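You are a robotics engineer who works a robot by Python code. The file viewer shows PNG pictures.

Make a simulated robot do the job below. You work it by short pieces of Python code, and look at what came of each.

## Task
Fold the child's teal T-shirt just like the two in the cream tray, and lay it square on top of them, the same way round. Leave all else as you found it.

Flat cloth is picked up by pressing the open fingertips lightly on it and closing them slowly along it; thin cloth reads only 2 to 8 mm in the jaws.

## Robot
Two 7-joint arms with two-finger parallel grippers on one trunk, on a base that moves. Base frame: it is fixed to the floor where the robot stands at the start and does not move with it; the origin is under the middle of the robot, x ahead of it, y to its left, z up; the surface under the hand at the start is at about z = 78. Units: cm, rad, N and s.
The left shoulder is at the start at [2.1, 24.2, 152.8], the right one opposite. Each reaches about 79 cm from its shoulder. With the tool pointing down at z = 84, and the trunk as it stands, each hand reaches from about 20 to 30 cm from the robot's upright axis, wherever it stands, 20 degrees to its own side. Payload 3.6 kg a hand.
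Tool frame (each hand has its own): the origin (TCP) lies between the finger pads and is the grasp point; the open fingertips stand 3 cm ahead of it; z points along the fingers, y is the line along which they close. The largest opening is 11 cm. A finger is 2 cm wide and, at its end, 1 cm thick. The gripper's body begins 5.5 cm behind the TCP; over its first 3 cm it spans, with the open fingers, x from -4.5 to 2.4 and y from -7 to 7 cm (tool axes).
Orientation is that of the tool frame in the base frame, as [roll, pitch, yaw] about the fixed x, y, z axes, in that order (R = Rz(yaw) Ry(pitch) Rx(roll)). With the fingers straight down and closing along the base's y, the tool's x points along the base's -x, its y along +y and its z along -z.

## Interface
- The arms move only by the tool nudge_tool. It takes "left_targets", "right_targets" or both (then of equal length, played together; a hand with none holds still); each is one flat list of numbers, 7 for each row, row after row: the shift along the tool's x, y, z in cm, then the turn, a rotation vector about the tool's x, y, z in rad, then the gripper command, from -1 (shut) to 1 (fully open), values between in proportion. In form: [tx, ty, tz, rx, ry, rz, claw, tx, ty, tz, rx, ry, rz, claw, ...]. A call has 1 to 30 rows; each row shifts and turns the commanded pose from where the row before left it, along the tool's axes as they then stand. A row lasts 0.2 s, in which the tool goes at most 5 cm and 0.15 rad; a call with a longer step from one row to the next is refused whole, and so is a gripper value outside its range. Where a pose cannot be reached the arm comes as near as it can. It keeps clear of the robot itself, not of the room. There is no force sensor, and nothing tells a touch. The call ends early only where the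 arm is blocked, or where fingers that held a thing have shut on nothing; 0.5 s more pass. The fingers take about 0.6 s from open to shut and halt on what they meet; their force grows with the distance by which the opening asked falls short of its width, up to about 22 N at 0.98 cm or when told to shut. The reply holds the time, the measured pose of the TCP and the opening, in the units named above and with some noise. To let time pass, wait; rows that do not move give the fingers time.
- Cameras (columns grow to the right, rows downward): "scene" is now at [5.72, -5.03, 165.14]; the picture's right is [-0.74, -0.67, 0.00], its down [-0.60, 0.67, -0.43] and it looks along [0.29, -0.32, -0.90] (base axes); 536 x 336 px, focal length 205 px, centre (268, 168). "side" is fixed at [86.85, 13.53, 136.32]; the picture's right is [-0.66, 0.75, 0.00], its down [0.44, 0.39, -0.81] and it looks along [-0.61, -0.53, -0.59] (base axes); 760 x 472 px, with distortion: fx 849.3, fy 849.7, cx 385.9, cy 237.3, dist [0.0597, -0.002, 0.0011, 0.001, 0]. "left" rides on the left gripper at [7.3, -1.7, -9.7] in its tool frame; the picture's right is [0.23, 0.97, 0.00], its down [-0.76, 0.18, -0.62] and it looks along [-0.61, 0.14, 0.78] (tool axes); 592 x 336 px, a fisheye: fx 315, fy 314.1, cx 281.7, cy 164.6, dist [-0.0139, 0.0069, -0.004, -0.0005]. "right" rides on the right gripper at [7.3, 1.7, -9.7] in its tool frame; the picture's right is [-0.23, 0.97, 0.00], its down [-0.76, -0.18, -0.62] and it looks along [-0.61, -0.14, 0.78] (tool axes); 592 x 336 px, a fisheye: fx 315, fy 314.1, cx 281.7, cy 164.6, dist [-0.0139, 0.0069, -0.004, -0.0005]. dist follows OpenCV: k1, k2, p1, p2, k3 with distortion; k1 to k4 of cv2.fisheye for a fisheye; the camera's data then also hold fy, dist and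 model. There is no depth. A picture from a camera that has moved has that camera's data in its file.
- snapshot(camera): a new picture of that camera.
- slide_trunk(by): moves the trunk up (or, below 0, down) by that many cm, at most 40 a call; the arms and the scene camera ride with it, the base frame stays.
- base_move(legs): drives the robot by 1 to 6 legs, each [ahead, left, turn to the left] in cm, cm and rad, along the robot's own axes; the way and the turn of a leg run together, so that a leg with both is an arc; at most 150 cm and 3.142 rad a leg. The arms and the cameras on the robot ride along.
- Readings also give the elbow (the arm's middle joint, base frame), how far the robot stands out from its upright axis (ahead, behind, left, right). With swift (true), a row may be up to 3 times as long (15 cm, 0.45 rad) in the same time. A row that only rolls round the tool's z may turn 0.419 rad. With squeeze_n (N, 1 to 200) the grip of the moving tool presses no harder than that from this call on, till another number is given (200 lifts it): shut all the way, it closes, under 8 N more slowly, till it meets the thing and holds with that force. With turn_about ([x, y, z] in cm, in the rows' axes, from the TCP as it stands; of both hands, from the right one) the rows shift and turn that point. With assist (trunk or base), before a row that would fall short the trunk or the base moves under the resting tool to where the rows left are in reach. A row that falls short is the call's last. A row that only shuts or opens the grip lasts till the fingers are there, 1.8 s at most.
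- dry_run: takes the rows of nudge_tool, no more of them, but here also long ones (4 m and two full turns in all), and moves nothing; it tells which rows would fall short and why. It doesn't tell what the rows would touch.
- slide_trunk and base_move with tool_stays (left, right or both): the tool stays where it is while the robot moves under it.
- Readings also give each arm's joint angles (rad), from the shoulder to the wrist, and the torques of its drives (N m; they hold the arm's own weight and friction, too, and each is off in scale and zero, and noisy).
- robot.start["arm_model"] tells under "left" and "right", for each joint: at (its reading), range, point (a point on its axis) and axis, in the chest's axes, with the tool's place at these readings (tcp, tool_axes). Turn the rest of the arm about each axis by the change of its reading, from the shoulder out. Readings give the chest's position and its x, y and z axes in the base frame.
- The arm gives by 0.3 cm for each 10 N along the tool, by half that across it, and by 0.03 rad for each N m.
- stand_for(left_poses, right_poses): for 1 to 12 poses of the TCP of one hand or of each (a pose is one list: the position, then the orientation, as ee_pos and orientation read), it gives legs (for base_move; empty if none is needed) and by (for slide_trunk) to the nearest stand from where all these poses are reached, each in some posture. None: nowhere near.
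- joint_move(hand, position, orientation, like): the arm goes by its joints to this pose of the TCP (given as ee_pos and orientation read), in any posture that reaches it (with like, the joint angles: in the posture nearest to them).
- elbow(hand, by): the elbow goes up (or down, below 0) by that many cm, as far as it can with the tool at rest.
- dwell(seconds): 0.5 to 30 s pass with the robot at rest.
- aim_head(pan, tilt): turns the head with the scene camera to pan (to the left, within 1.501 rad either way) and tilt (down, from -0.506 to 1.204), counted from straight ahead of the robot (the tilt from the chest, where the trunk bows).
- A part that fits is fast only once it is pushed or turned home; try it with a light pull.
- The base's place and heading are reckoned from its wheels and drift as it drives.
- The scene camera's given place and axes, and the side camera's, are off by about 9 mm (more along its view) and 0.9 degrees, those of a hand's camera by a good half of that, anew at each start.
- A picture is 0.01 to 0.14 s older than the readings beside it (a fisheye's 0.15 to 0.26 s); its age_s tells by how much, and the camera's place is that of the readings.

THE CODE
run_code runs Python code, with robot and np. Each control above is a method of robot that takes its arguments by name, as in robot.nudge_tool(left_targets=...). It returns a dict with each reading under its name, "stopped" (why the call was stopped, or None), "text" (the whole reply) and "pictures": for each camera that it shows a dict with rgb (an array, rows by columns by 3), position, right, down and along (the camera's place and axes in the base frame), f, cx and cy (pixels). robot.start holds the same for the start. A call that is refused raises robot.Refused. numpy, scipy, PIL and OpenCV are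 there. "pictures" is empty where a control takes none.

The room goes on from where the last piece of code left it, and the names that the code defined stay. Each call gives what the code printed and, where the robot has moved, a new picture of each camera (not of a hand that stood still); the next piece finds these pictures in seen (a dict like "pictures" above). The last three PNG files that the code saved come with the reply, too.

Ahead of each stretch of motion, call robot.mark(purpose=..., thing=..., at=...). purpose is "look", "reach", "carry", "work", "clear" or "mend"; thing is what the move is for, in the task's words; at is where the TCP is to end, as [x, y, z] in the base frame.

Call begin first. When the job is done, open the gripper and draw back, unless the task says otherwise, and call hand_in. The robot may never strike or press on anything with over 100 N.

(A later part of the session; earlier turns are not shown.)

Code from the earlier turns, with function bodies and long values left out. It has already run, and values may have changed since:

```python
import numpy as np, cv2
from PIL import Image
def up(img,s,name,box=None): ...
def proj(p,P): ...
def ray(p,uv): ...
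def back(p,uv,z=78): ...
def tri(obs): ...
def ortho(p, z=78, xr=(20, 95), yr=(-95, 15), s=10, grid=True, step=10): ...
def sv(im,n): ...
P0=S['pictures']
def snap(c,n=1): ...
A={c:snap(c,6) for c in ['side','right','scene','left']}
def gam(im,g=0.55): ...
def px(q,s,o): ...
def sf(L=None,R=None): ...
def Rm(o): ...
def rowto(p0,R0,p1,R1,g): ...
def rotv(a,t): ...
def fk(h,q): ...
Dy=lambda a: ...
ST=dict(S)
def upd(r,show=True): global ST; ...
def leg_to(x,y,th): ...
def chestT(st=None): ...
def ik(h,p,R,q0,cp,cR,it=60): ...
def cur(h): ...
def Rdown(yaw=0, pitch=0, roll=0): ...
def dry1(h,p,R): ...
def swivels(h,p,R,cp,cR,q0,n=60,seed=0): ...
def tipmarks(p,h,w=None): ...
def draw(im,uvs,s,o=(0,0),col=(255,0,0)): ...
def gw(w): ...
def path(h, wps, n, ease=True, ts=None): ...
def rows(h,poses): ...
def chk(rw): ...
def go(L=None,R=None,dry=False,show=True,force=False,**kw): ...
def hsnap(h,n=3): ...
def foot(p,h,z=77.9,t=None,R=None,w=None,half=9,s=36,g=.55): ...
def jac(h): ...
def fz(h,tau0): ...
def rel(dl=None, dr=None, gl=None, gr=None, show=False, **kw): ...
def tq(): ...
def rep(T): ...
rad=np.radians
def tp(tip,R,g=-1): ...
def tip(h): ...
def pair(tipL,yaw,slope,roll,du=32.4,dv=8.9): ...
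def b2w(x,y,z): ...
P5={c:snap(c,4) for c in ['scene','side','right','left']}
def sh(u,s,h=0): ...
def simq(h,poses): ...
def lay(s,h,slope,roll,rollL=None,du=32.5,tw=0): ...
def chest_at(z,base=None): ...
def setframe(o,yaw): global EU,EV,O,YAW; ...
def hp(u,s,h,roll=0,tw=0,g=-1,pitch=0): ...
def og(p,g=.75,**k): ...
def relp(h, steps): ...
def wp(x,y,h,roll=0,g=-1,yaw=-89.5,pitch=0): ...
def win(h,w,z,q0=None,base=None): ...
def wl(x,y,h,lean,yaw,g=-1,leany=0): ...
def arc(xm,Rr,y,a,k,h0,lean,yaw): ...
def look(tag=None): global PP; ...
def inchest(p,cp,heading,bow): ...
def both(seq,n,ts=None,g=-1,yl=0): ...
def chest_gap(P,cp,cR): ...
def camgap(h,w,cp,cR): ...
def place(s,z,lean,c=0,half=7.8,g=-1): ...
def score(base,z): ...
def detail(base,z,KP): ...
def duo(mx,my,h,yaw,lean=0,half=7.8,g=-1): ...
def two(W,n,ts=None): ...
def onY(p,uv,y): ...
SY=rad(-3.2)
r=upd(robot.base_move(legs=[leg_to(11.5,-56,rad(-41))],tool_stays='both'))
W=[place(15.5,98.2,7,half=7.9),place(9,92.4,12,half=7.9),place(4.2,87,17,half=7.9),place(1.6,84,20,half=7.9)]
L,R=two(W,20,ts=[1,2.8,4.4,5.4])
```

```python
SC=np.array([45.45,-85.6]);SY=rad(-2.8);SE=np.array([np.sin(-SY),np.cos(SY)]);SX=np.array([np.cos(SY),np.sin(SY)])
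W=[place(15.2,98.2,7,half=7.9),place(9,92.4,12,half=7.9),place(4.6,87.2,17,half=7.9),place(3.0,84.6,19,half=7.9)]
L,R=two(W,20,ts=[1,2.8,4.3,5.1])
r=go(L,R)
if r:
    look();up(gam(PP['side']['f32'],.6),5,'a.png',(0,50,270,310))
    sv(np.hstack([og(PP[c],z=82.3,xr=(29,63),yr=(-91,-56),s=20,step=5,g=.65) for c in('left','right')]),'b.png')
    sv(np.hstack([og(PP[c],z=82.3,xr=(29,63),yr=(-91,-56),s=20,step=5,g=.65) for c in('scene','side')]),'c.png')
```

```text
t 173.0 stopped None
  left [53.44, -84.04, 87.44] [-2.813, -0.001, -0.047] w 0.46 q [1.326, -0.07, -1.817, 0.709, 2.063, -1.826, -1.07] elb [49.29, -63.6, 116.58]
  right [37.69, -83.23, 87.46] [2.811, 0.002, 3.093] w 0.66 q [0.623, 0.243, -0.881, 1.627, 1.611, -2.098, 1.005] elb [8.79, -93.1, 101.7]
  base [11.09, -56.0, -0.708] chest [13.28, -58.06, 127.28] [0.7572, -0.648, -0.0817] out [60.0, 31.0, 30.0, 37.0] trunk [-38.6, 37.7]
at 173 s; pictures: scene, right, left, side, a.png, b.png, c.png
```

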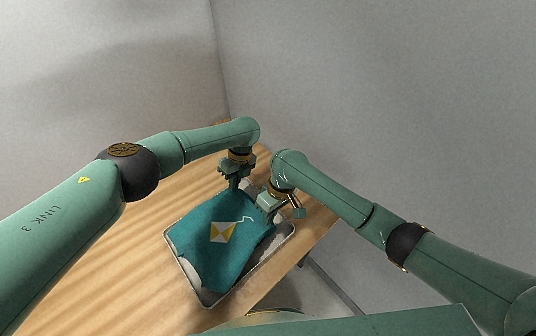

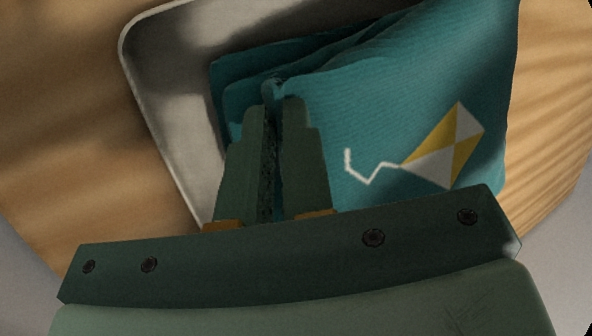

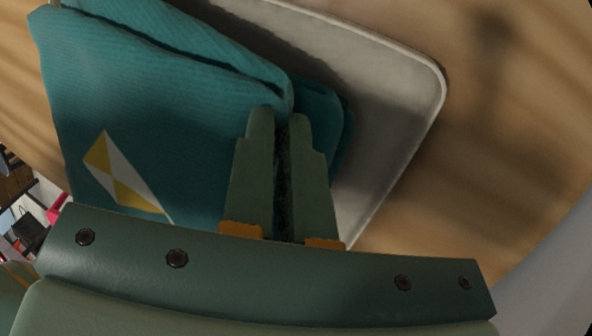

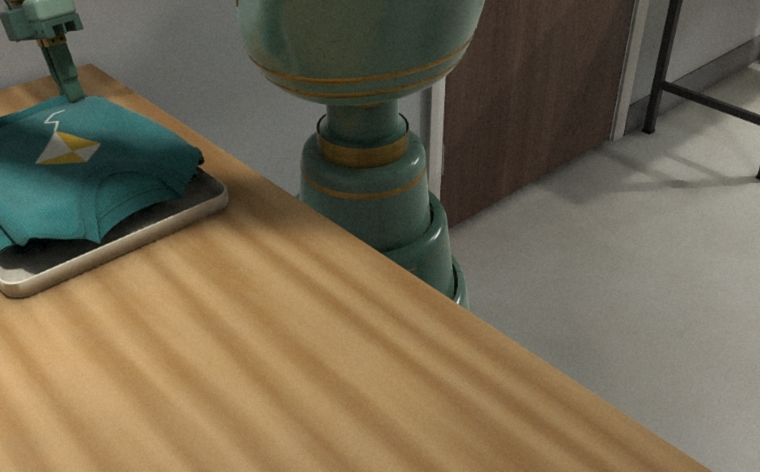

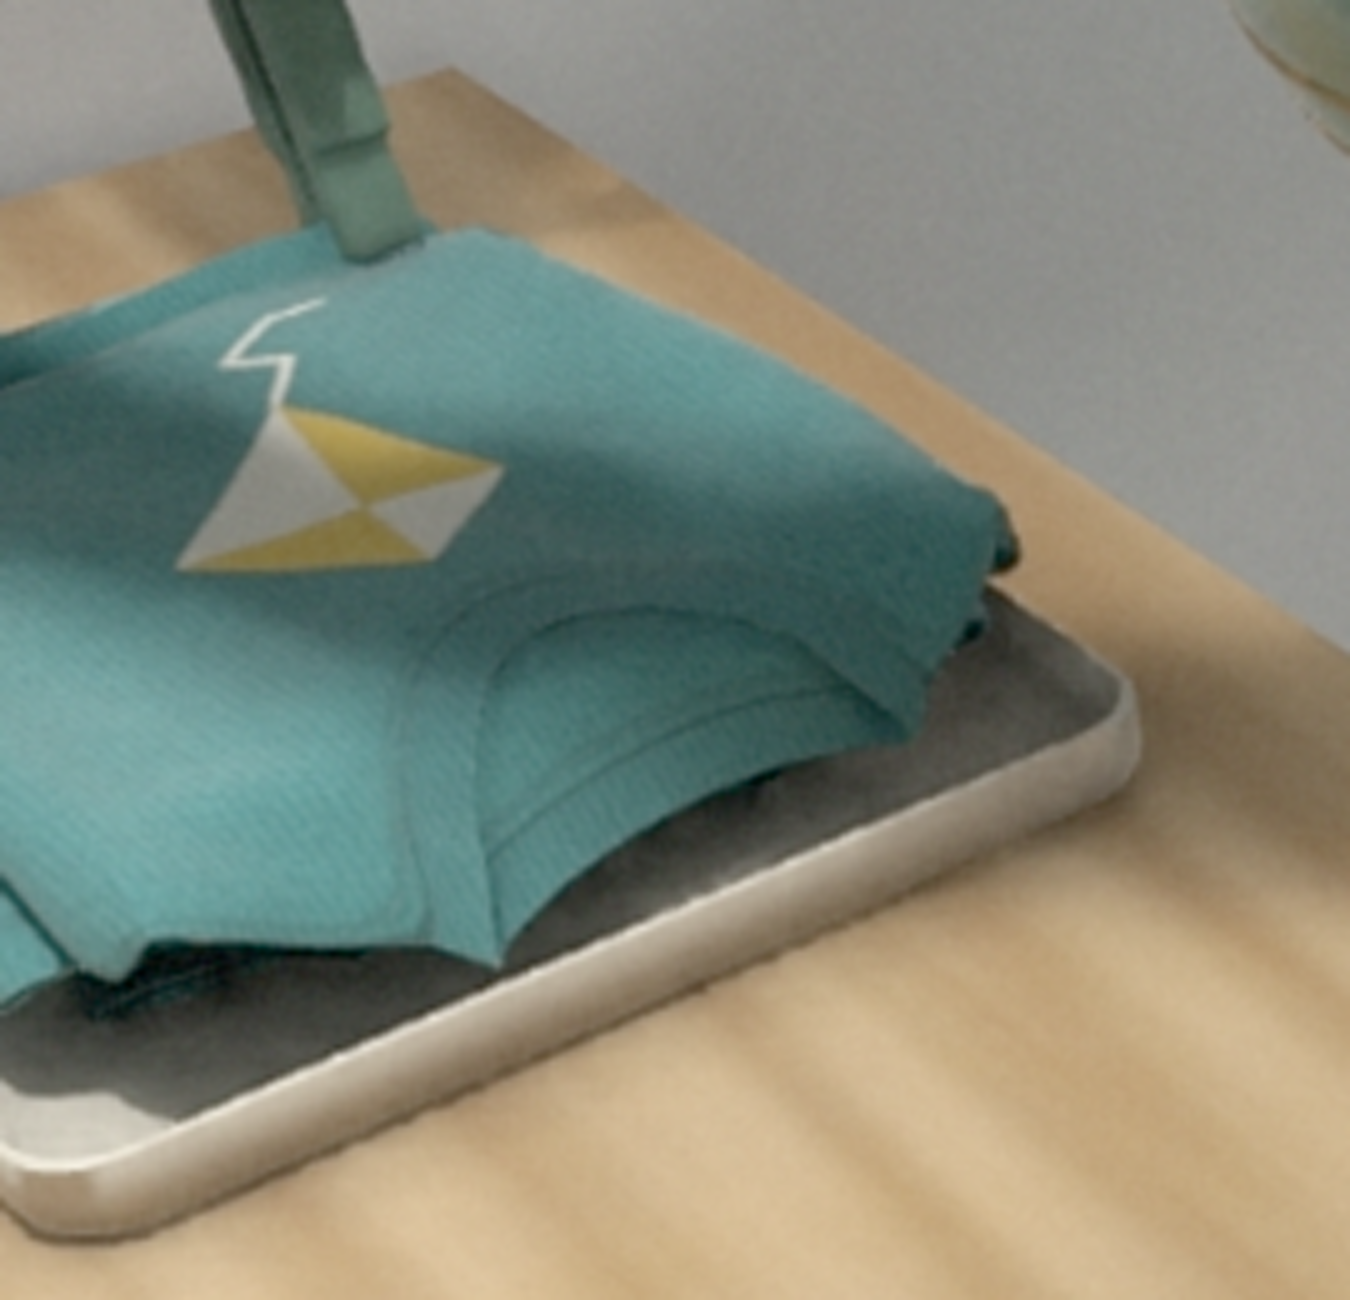

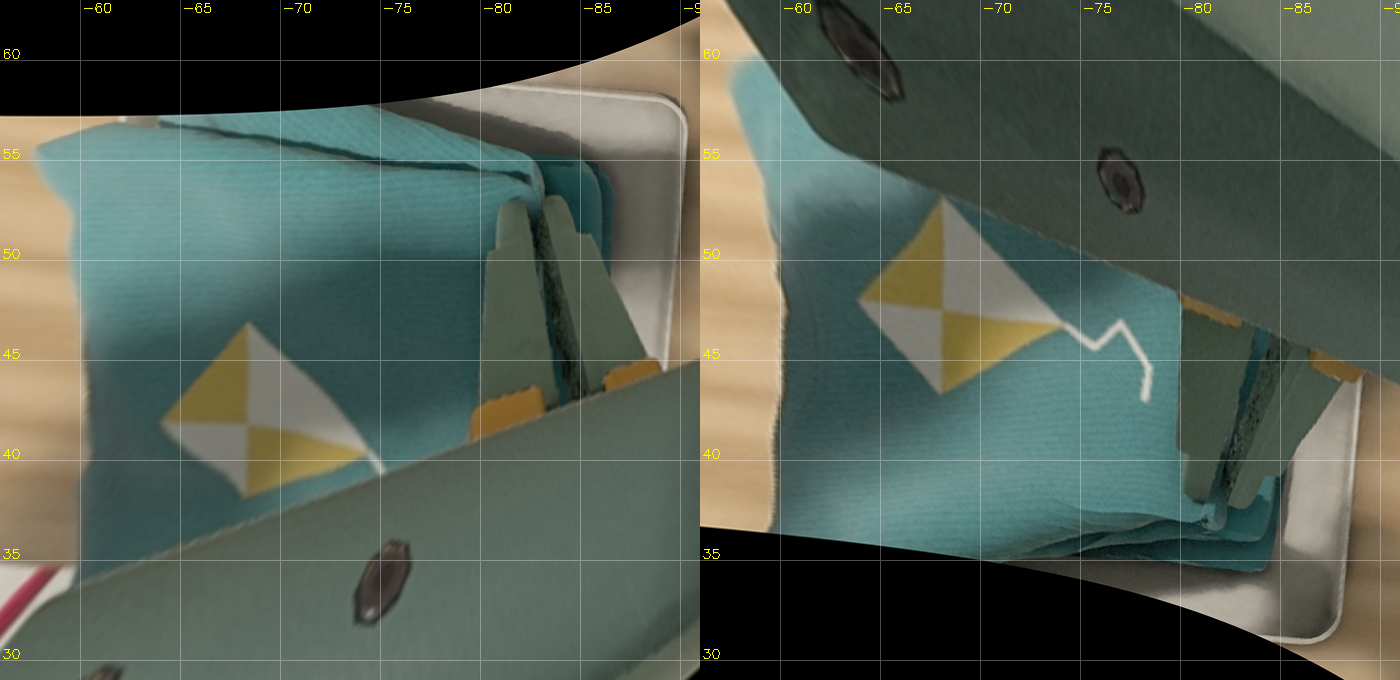

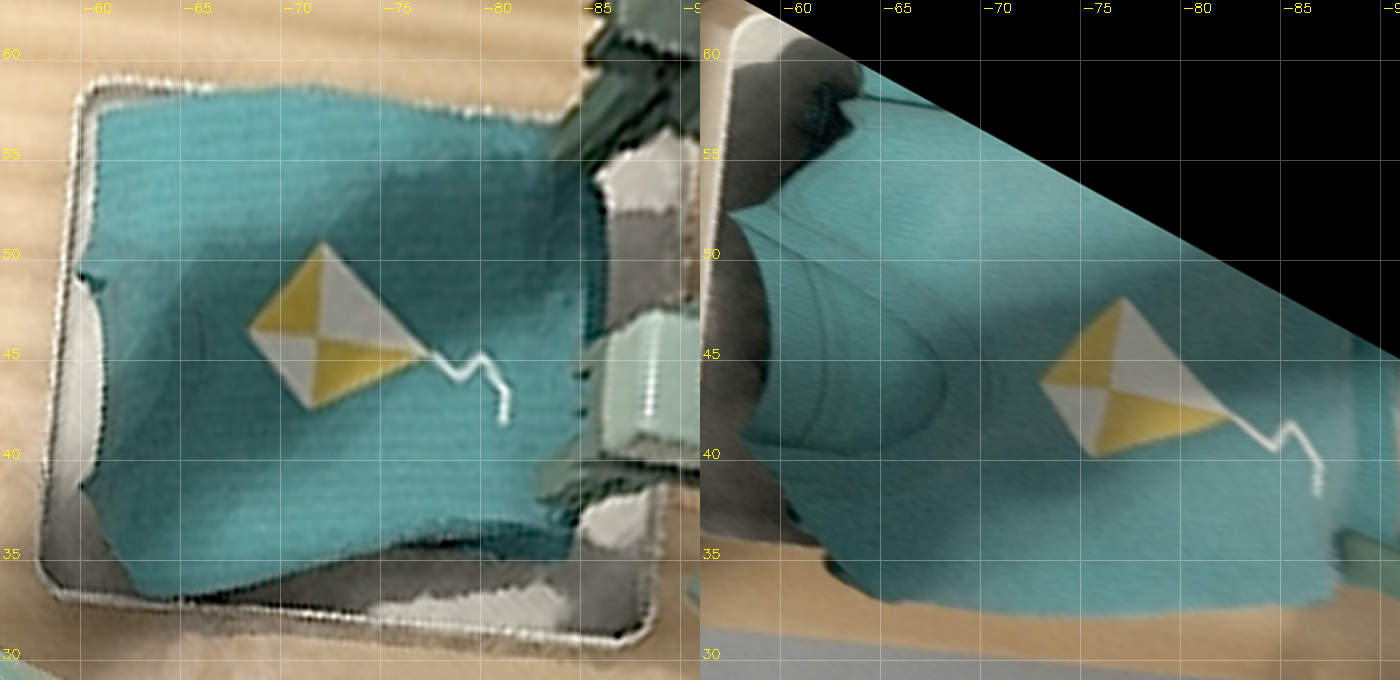

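```python
import inspect
PP=look()
print({k:v for k,v in ST.items() if k not in('text','pictures')})
```

```text
{'stopped': None, 't': 173.0, 'left_ee_pos': [53.44, -84.04, 87.44], 'left_orientation': [-2.813, -0.001, -0.047], 'left_grip_width': 0.46, 'left_joint angles': [1.326, -0.07, -1.817, 0.709, 2.063, -1.826, -1.07], 'left_joint torques': [15.83, -2.55, 3.28, -0.87, -0.26, -0.25, 0.0], 'left_elbow': [49.29, -63.6, 116.58], 'right_ee_pos': [37.69, -83.23, 87.46], 'right_orientation': [2.811, 0.002, 3.093], 'right_grip_width': 0.66, 'right_joint angles': [0.623, 0.243, -0.881, 1.627, 1.611, -2.098, 1.005], 'right_joint torques': [11.69, -2.01, 3.5, 5.43, 0.3, 0.14, 0.03], 'right_elbow': [8.79, -93.1, 101.7], 'trunk travel left (down, up)': [-38.6, 37.7], 'robot x, y, heading': [11.09, -56.0, -0.708], 'stands out': [60.0, 31.0, 30.0, 37.0], 'chest position': [13.28, -58.06, 127.28], 'chest axes': [[0.7572, -0.648, -0.0817], [0.6502, 0.7598, 0.0001], [0.062, -0.0532, 0.9967]], 'head pan, tilt': [-0.101, 0.899], 'arm_model': {'left': {'at': [0.38188, -0.14242, -0.87074, 1.17461, 0.79412, -1.86209, 1.45019], 'range': [[-1.15192, 2.96706], [-0.40143, 2.56563], [-2.56563, 2.56563], [0.03491, 2.51327], [-2.86234, 2.86234], [-2.86234, 2.86234], [-3.00197, 3.00197]], 'point': [[1.95, 17.4, 0.02], [1.95, 24.21, 0.02], [5.41, 22.87, -8.58], [15.1, 17.56, -27.64], [21.52, 11.09, -30.86], [34.37, -3.66, -31.63], [34.36, -3.64, -37.13]], 'axis': [[0.0, -1.0, 0.0002], [0.9278, 0.0001, 0.373], [-0.3692, 0.1422, 0.9184], [-0.7437, -0.6378, -0.2002], [-0.6566, 0.7532, 0.0395], [-0.8574, -0.1098, 0.5028], [0.0035, -0.0032, 1.0]], 'slides': [False, False, False, False, False, False, False], 'tcp': [34.31, -3.6, -50.63], 'tool_axes': [[-1.0, -0.0047, 0.0035], [-0.0047, 1.0, 0.0032], [-0.0035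, 0.0032, -1.0]]}, 'right': {'at': [0.5524, 0.98122, -1.12678, 1.34547, 1.46782, -1.21405, 0.6908], 'range': [[-1.15192, 2.96706], [-0.40143, 2.56563], [-2.56563, 2.56563], [0.03491, 2.51327], [-2.86234, 2.86234], [-2.86234, 2.86234], [-3.00197, 3.00197]], 'point': [[1.95, -17.33, 0.03], [1.95, -24.14, 0.03], [4.69, -31.92, -4.4], [13.28, -48.61, -15.93], [21.04, -48.5, -21.7], [36.81, -42.55, -31.66], [36.82, -42.52, -37.16]], 'axis': [[0.0, -1.0, 0.0002], [-0.8511, -0.0001, -0.525], [0.2919, -0.8312, -0.4731], [0.5812, -0.2387, 0.778], [0.8056, 0.3036, -0.5087], [0.5536, -0.6639, -0.5028], [0.002, 0.0056, -1.0]], 'slides': [False, False, False, False, False, False, False], 'tcp': [36.85, -42.45, -50.66], 'tool_axes': [[-1.0, -0.0012, -0.002], [-0.0012, 1.0, 0.0056], [0.002, 0.0056, -1.0]]}}, 'left hand out of reach, approached as far as the arm can': 'row 1', "left joints allow a turn about the tool's z of": [1.92, -4.189], "right joints allow a turn about the tool's z of": [1.92, -4.014]}
at 173 s; pictures: none, as the robot has not moved
```

```python
sv(cv2.resize(gam(PP['side']['f32'],.8),None,fx=2,fy=2,interpolation=cv2.INTER_CUBIC),'a.png')
sv(cv2.resize(gam(PP['scene']['f32'],.8),None,fx=2.6,fy=2.6,interpolation=cv2.INTER_CUBIC),'b.png')
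sv(np.vstack([cv2.resize(gam(PP[h]['f32'],.7),None,fx=2,fy=2,interpolation=cv2.INTER_CUBIC) for h in('left','right')]),'c.png')
```

```text
at 173 s; pictures: a.png, b.png, c.png
```

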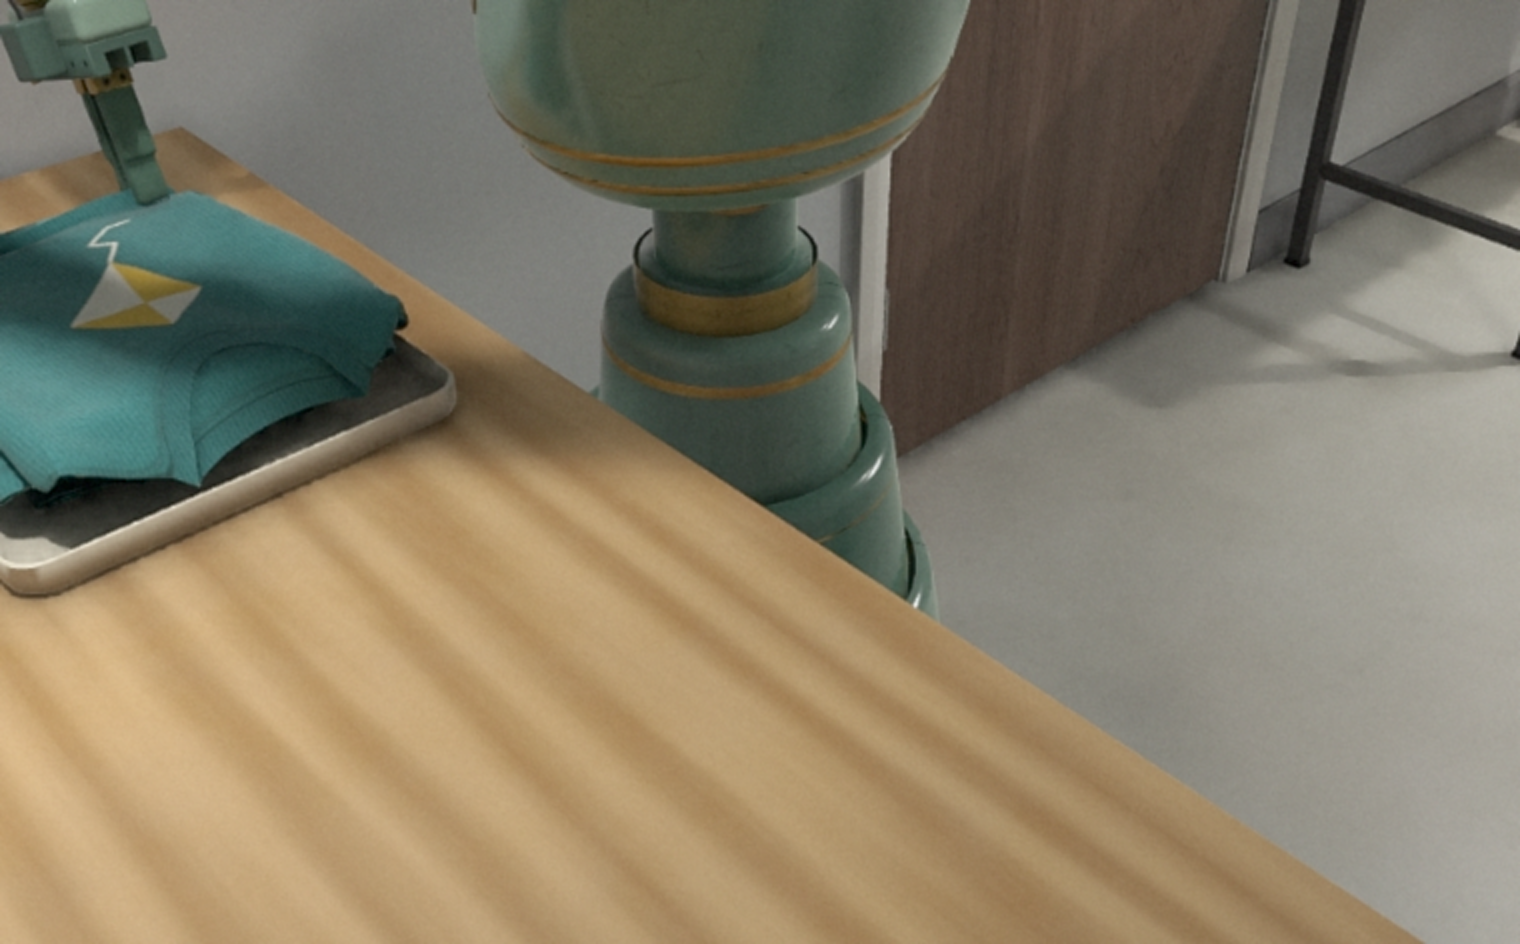

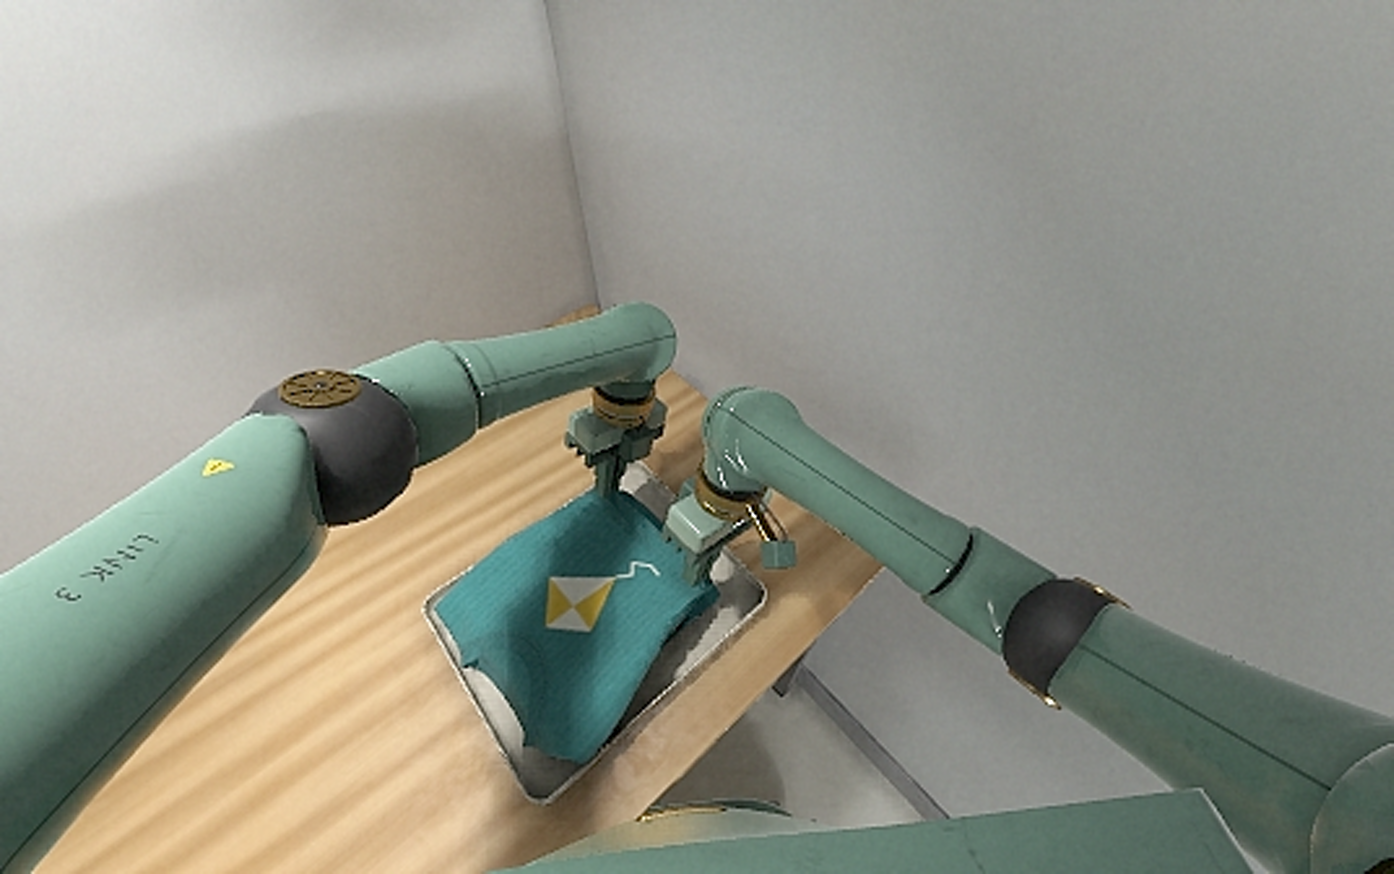

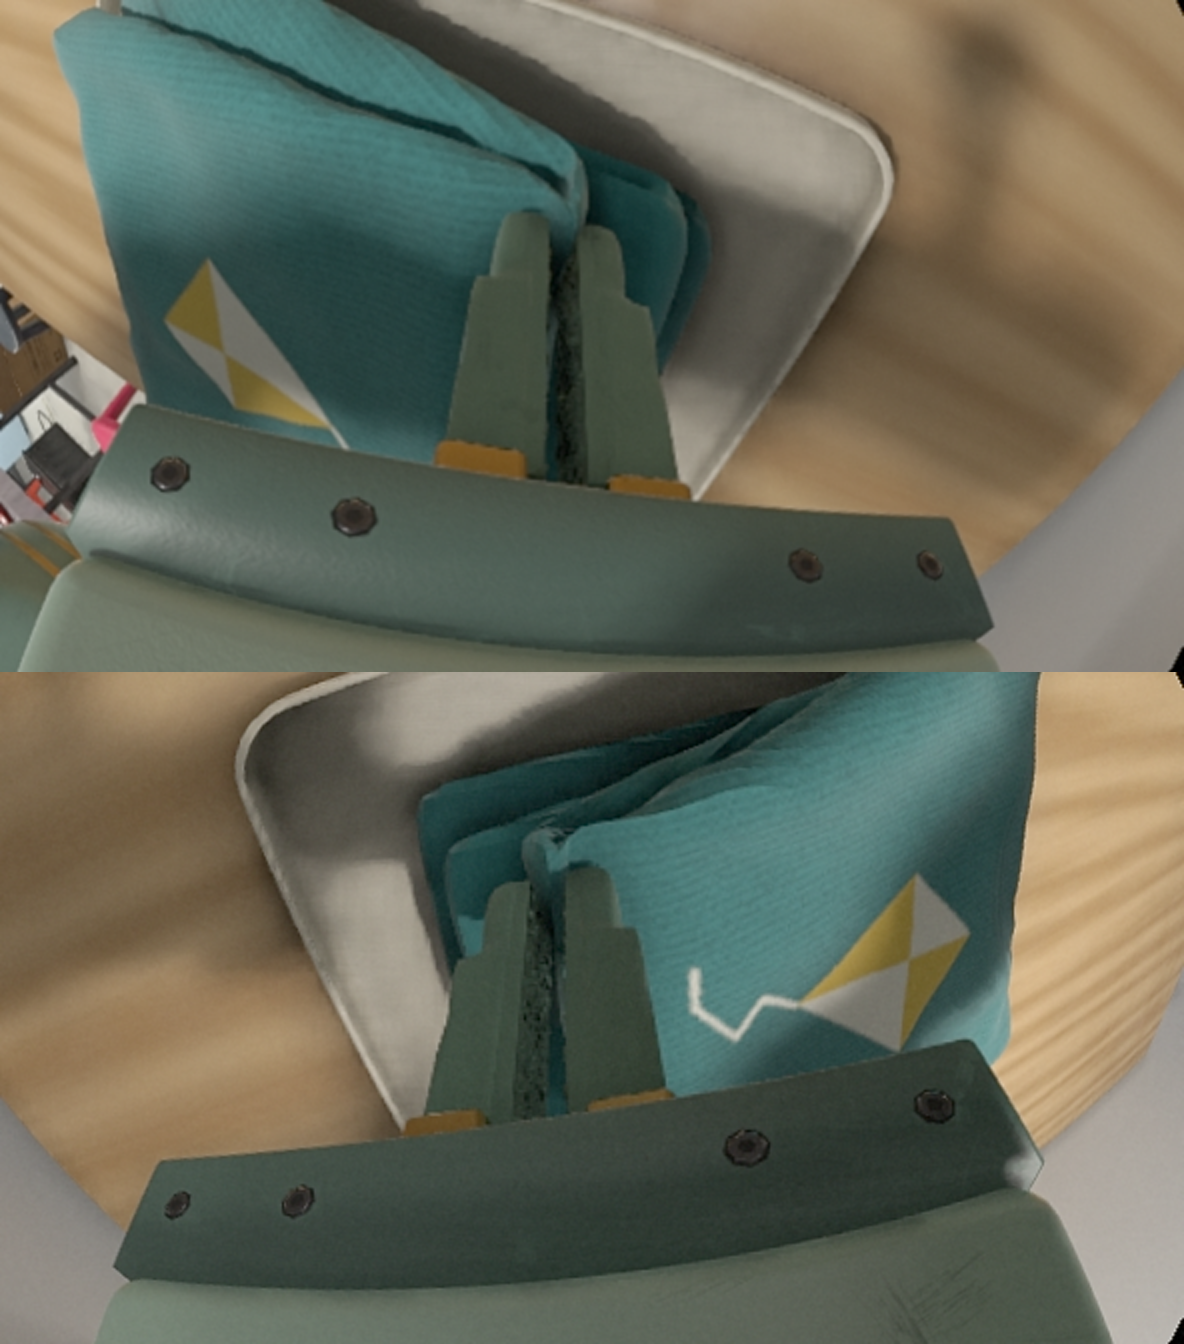

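```python
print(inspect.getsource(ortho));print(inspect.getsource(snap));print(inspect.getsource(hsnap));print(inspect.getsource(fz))
print(type(A),list(A.keys()) if isinstance(A,dict) else None, list(P0.keys()), list(P5.keys()))
box=(0,60,260,320)
a=gam(PP['side']['f32'],.65)[box[1]:box[3],box[0]:box[2]]
s0=A['side'] if 'side' in A else P0['side']
b=gam(s0['f32'] if 'f32' in s0 else s0['rgb'].astype(np.float32),.65)[box[1]:box[3],box[0]:box[2]]
sv(cv2.resize(np.hstack([a,b]),None,fx=3.4,fy=3.4,interpolation=cv2.INTER_CUBIC),'a.png')
up(gam(PP['scene']['f32'],.65),8,'b.png',(150,165,310,320))
```

```text
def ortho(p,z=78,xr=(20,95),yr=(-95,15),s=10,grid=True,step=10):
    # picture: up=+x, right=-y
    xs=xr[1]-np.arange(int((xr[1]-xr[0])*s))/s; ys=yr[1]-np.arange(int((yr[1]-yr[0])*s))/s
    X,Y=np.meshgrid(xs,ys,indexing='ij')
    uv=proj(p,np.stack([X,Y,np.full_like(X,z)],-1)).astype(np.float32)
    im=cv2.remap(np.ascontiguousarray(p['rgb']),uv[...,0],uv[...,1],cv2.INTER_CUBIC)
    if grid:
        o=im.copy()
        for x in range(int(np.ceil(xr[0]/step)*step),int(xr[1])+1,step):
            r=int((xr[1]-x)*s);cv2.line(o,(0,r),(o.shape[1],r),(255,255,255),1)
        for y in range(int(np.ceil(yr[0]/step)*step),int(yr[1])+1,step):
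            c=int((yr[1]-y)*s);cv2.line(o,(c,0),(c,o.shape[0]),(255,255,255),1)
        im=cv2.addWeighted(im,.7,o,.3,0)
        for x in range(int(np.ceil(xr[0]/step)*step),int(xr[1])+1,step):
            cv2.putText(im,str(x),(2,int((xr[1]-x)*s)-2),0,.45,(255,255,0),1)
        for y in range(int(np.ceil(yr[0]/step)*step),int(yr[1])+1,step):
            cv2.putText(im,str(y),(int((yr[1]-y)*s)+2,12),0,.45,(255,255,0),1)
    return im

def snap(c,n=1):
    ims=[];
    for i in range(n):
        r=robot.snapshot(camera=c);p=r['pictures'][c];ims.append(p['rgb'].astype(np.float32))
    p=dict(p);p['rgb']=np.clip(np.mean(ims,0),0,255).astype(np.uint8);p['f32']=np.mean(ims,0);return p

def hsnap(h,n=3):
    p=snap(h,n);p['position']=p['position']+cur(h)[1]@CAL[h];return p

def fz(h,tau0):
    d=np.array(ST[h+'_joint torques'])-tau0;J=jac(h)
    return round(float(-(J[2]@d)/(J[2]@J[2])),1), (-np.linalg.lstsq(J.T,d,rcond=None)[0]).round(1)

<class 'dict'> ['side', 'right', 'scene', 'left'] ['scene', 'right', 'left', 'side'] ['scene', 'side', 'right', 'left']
at 173 s; pictures: a.png, b.png
```

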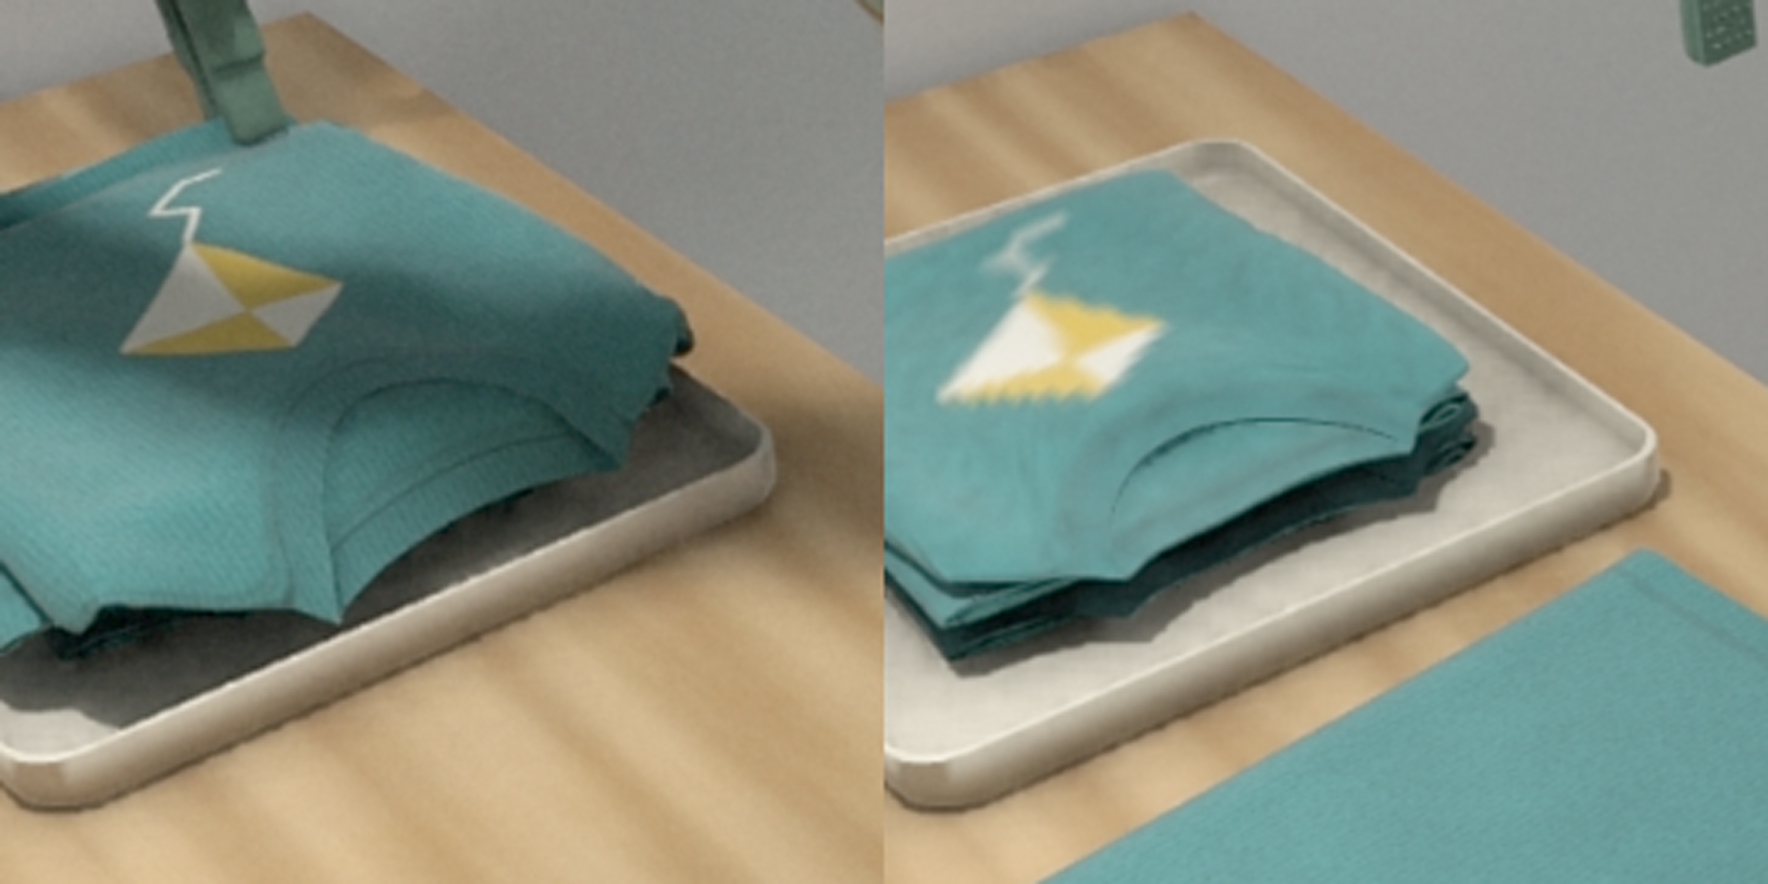

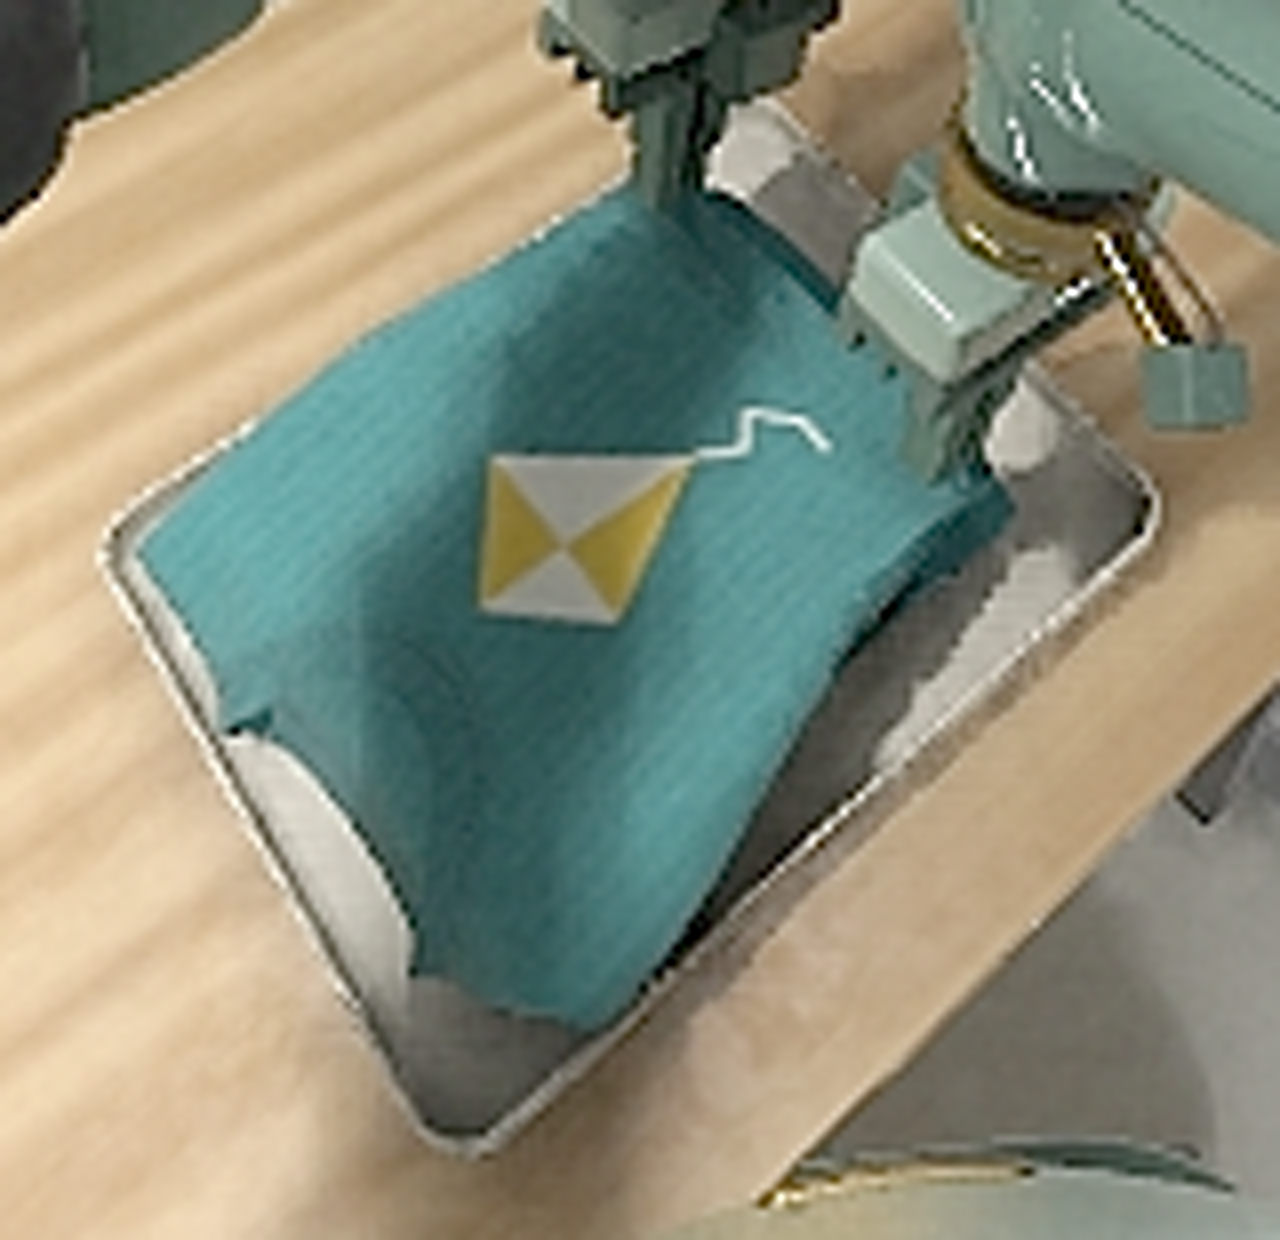

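```python
S=lambda u,v:(u/3.4-.35,60+v/3.4-.35)
C=lambda u,v:(150+u/8-.44,165+v/8-.44)
pts={'trayNL':((775,450),(465,1152)),'trayFL':((10,770),(100,555)),'kiteC':((245,312),(562,548)),'kiteTail':((192,243),(697,457)),'kiteTop':((297,345),(480,610)),'kiteNear':((343,285),(618,622)),'kiteFar':((121,352),(492,457)),
'neckN':((622,467),(413,975)),'neckF':((338,622),(228,733)),'shN':((688,340),(595,1028)),'shF':((78,632),(137,553)),'tailEnd':((218,172),(828,447))}
for k,(a,b) in pts.items():
    X,e=tri([(PP['side'],S(*a)),(PP['scene'],C(*b))]);print(k,X.round(1),e)
ims=[og(PP[c],z=83,xr=(28,64),yr=(-92,-52),s=20,step=4) for c in('scene','side','left','right')]
sv(np.vstack([np.hstack(ims[:2]),np.hstack(ims[2:])]),'a.png')
```

```text
trayNL [ 34.4 -58.2  79.6] [array([1.3, 0. ]), array([ 0. , -0.7])]
trayFL [ 60.9 -60.3  79.8] [array([12.4,  2.4]), array([-0.1, -3.9])]
kiteC [ 45.4 -71.8  84.7] [array([4., 1.]), array([-0.1, -1.6])]
kiteTail [ 44.3 -77.1  85. ] [array([2.5, 0.7]), array([-0.1, -1. ])]
kiteTop [ 45.6 -68.4  84.9] [array([3.4, 0.7]), array([-0. , -1.4])]
kiteNear [ 42.  -71.4  84.5] [array([2.8, 0.6]), array([-0.1, -1.2])]
kiteFar [ 49.9 -72.1  85. ] [array([4.1, 1.1]), array([-0.1, -1.5])]
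neckN [ 39.4 -60.   80.5] [array([2.4, 0.2]), array([ 0. , -1.2])]
neckF [ 50.7 -59.9  80.1] [array([4.1, 0.6]), array([ 0. , -1.6])]
shN [ 33.7 -63.2  81.9] [array([2.5, 0.1]), array([-0. , -1.4])]
shF [ 57.7 -61.4  82.8] [array([8.4, 1.8]), array([-0. , -2.9])]
tailEnd [ 41.  -80.6  85.4] [array([2.5, 0.7]), array([-0.1, -1. ])]
at 173 s; pictures: a.png
```

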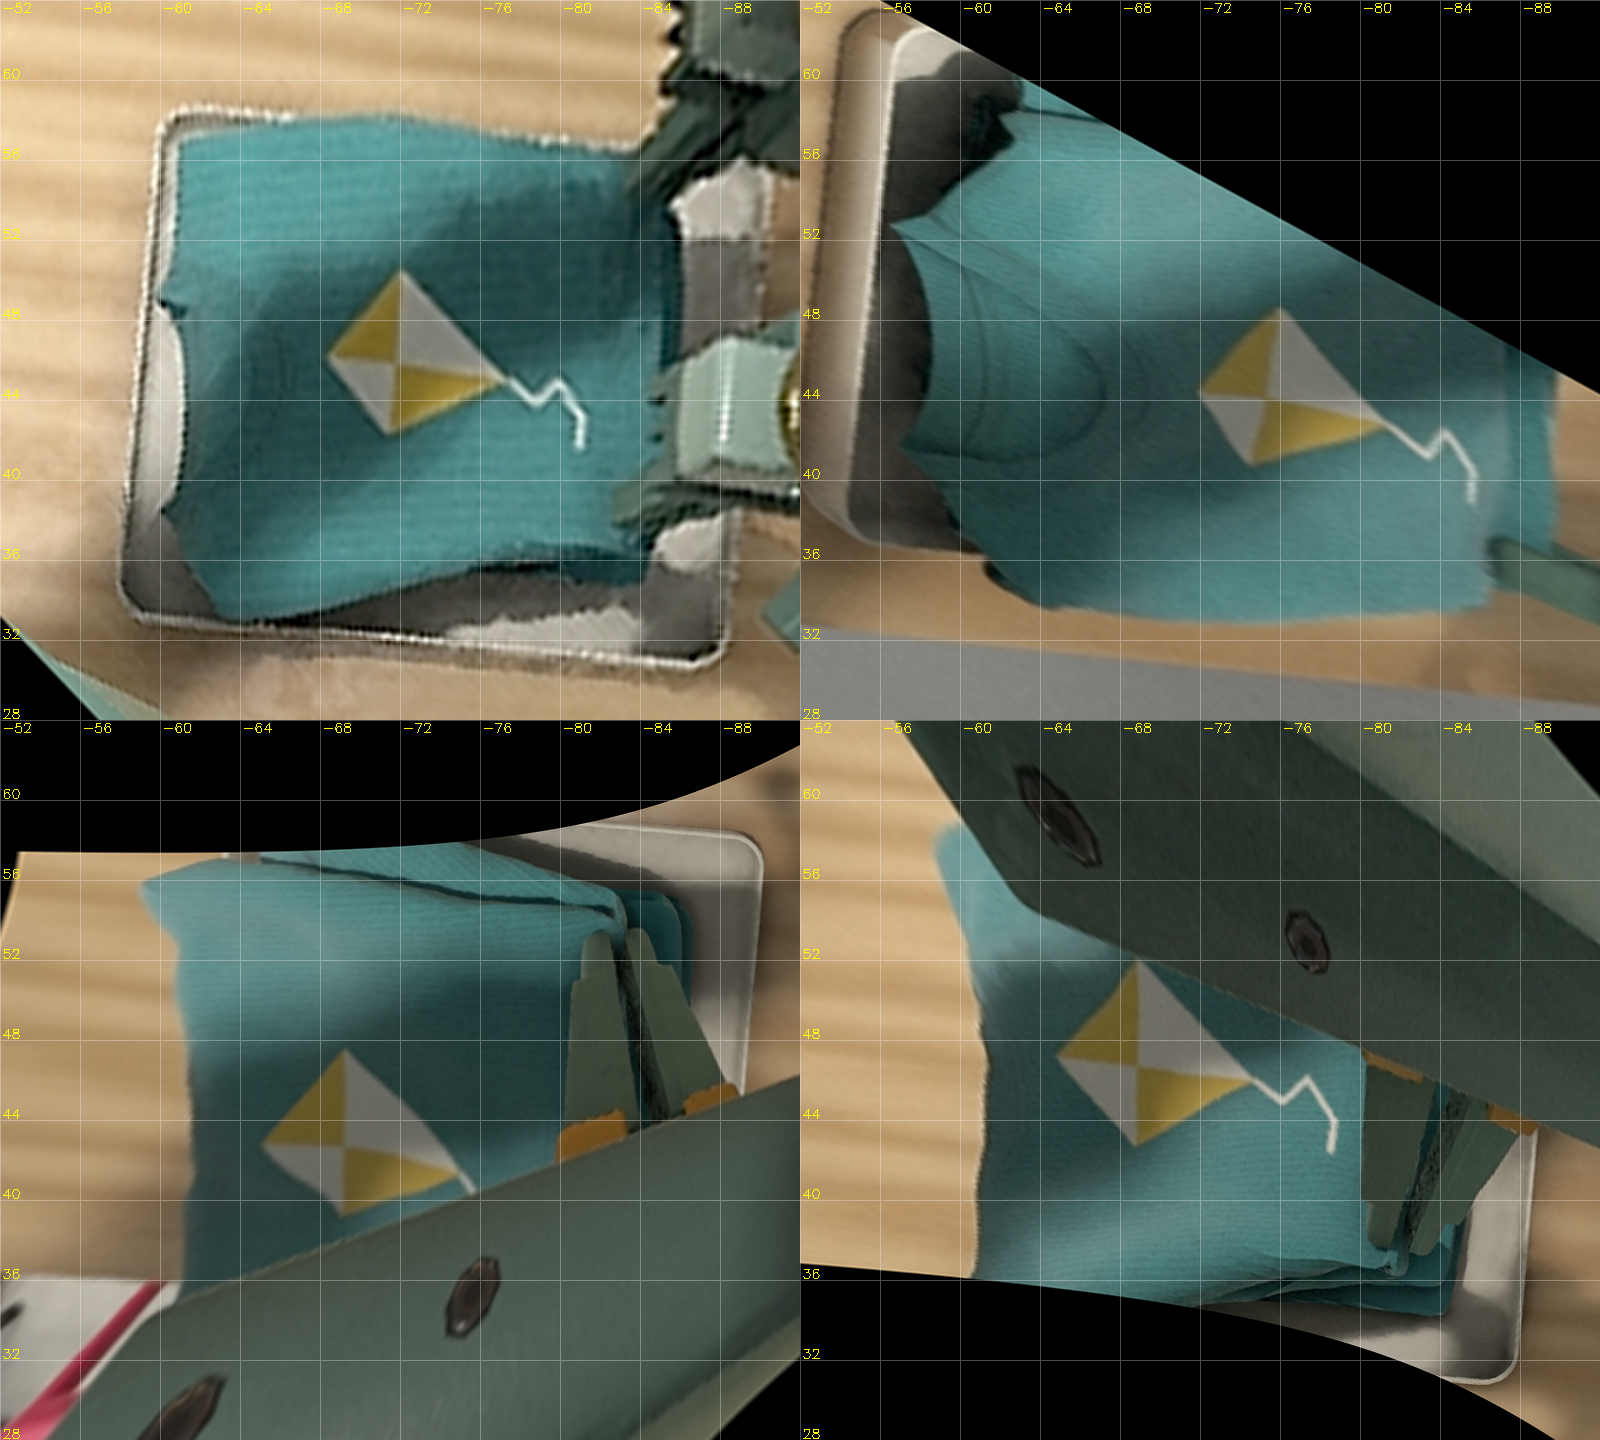

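```python
import os,glob
fs=sorted(glob.glob('pics/*'),key=os.path.getmtime);print(len(fs));print([os.path.basename(f) for f in fs[-120:]])
```

```text
1220
['275_left.png', '316_right.png', '321_side.json', '463_scene.json', '570_left.png', '477_scene.json', '548_side.png', '316_left.json', '540_scene.json', '538_left.png', '115_left.png', '355_side.json', '510_side.json', '396_right.png', '274_left.json', '116_right.json', '456_left.png', '513_scene.json', '486_left.json', '473_left.json', '499_right.png', '594_right.png', '223_left.png', '203_right.png', '170_scene.png', '287_side.png', '160_right.json', '589_side.json', '453_right.json', '008_right.json', '489_side.png', '191_left.json', '146_left.json', '229_right.png', '013_right.png', '481_side.png', '582_left.json', '188_right.json', '249_left.json', '434_scene.json', '125_scene.json', '410_right.json', '483_right.json', '095_scene.json', '152_right.json', '295_left.json', '595_left.json', '262_side.json', '306_left.json', '097_side.png', '318_scene.json', '067_right.json', '468_right.png', '589_side.png', '245_left.png', '199_side.json', '533_right.json', '021_left.png', '182_scene.json', '215_scene.json', '550_right.json', '107_right.json', '012_right.json', '474_right.png', '223_scene.json', '232_scene.json', '268_left.json', '270_side.json', '510_left.json', '181_scene.json', '171_right.json', '397_scene.json', '444_side.json', '148_side.json', '010_right.png', '187_right.png', '277_side.json', '477_scene.png', '339_side.png', '184_side.png', '429_scene.json', '354_side.png', '157_side.json', '397_left.png', '317_scene.png', '001_scene.json', '125_left.png', '158_side.png', '246_left.png', '119_left.json', '371_scene.json', '277_left.json', '060_left.png', '255_left.json', '296_left.json', '268_left.png', '252_left.png',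 '000_right.json', '219_side.json', '000_side.png', '382_right.json', '455_right.json', '008_right.png', '274_left.png', '555_scene.png', '031_right.json', '201_right.json', '505_right.json', '532_side.png', '019_scene.png', '534_right.json', '267_left.json', '287_side.json', '069_right.png', '241_side.png', '279_left.json', '389_scene.png', '510_side.png', '501_left.png', '439_right.json']
at 173 s; pictures: none, as the robot has not moved
```

```python
sd=sorted(glob.glob('pics/*_side.png'))
keep=[];last=None
for f_ in sd:
    im=np.array(Image.open(f_).convert('RGB'))
    sm=cv2.resize(im,(95,59),interpolation=cv2.INTER_AREA).astype(float)
    if last is None or (np.abs(sm-last).max(-1)>25).sum()>6: keep.append((os.path.basename(f_),im));last=sm
print(len(keep),[k[0] for k in keep])
t=[]
for n,im in keep[-12:]:
    im=cv2.resize(im,(570,354),interpolation=cv2.INTER_AREA);cv2.putText(im,n,(400,20),0,.6,(255,0,0),2);t.append(im)
sv(np.vstack([np.hstack(t[i:i+3]) for i in range(0,12,3)]),'a.png')
```

```text
46 ['000_side.png', '066_side.png', '086_side.png', '101_side.png', '111_side.png', '119_side.png', '125_side.png', '130_side.png', '135_side.png', '152_side.png', '167_side.png', '180_side.png', '198_side.png', '211_side.png', '217_side.png', '232_side.png', '234_side.png', '239_side.png', '270_side.png', '277_side.png', '285_side.png', '301_side.png', '304_side.png', '312_side.png', '316_side.png', '338_side.png', '353_side.png', '376_side.png', '386_side.png', '389_side.png', '397_side.png', '406_side.png', '420_side.png', '435_side.png', '450_side.png', '465_side.png', '480_side.png', '499_side.png', '507_side.png', '516_side.png', '530_side.png', '531_side.png', '532_side.png', '546_side.png', '560_side.png', '576_side.png']
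at 173 s; pictures: a.png
```

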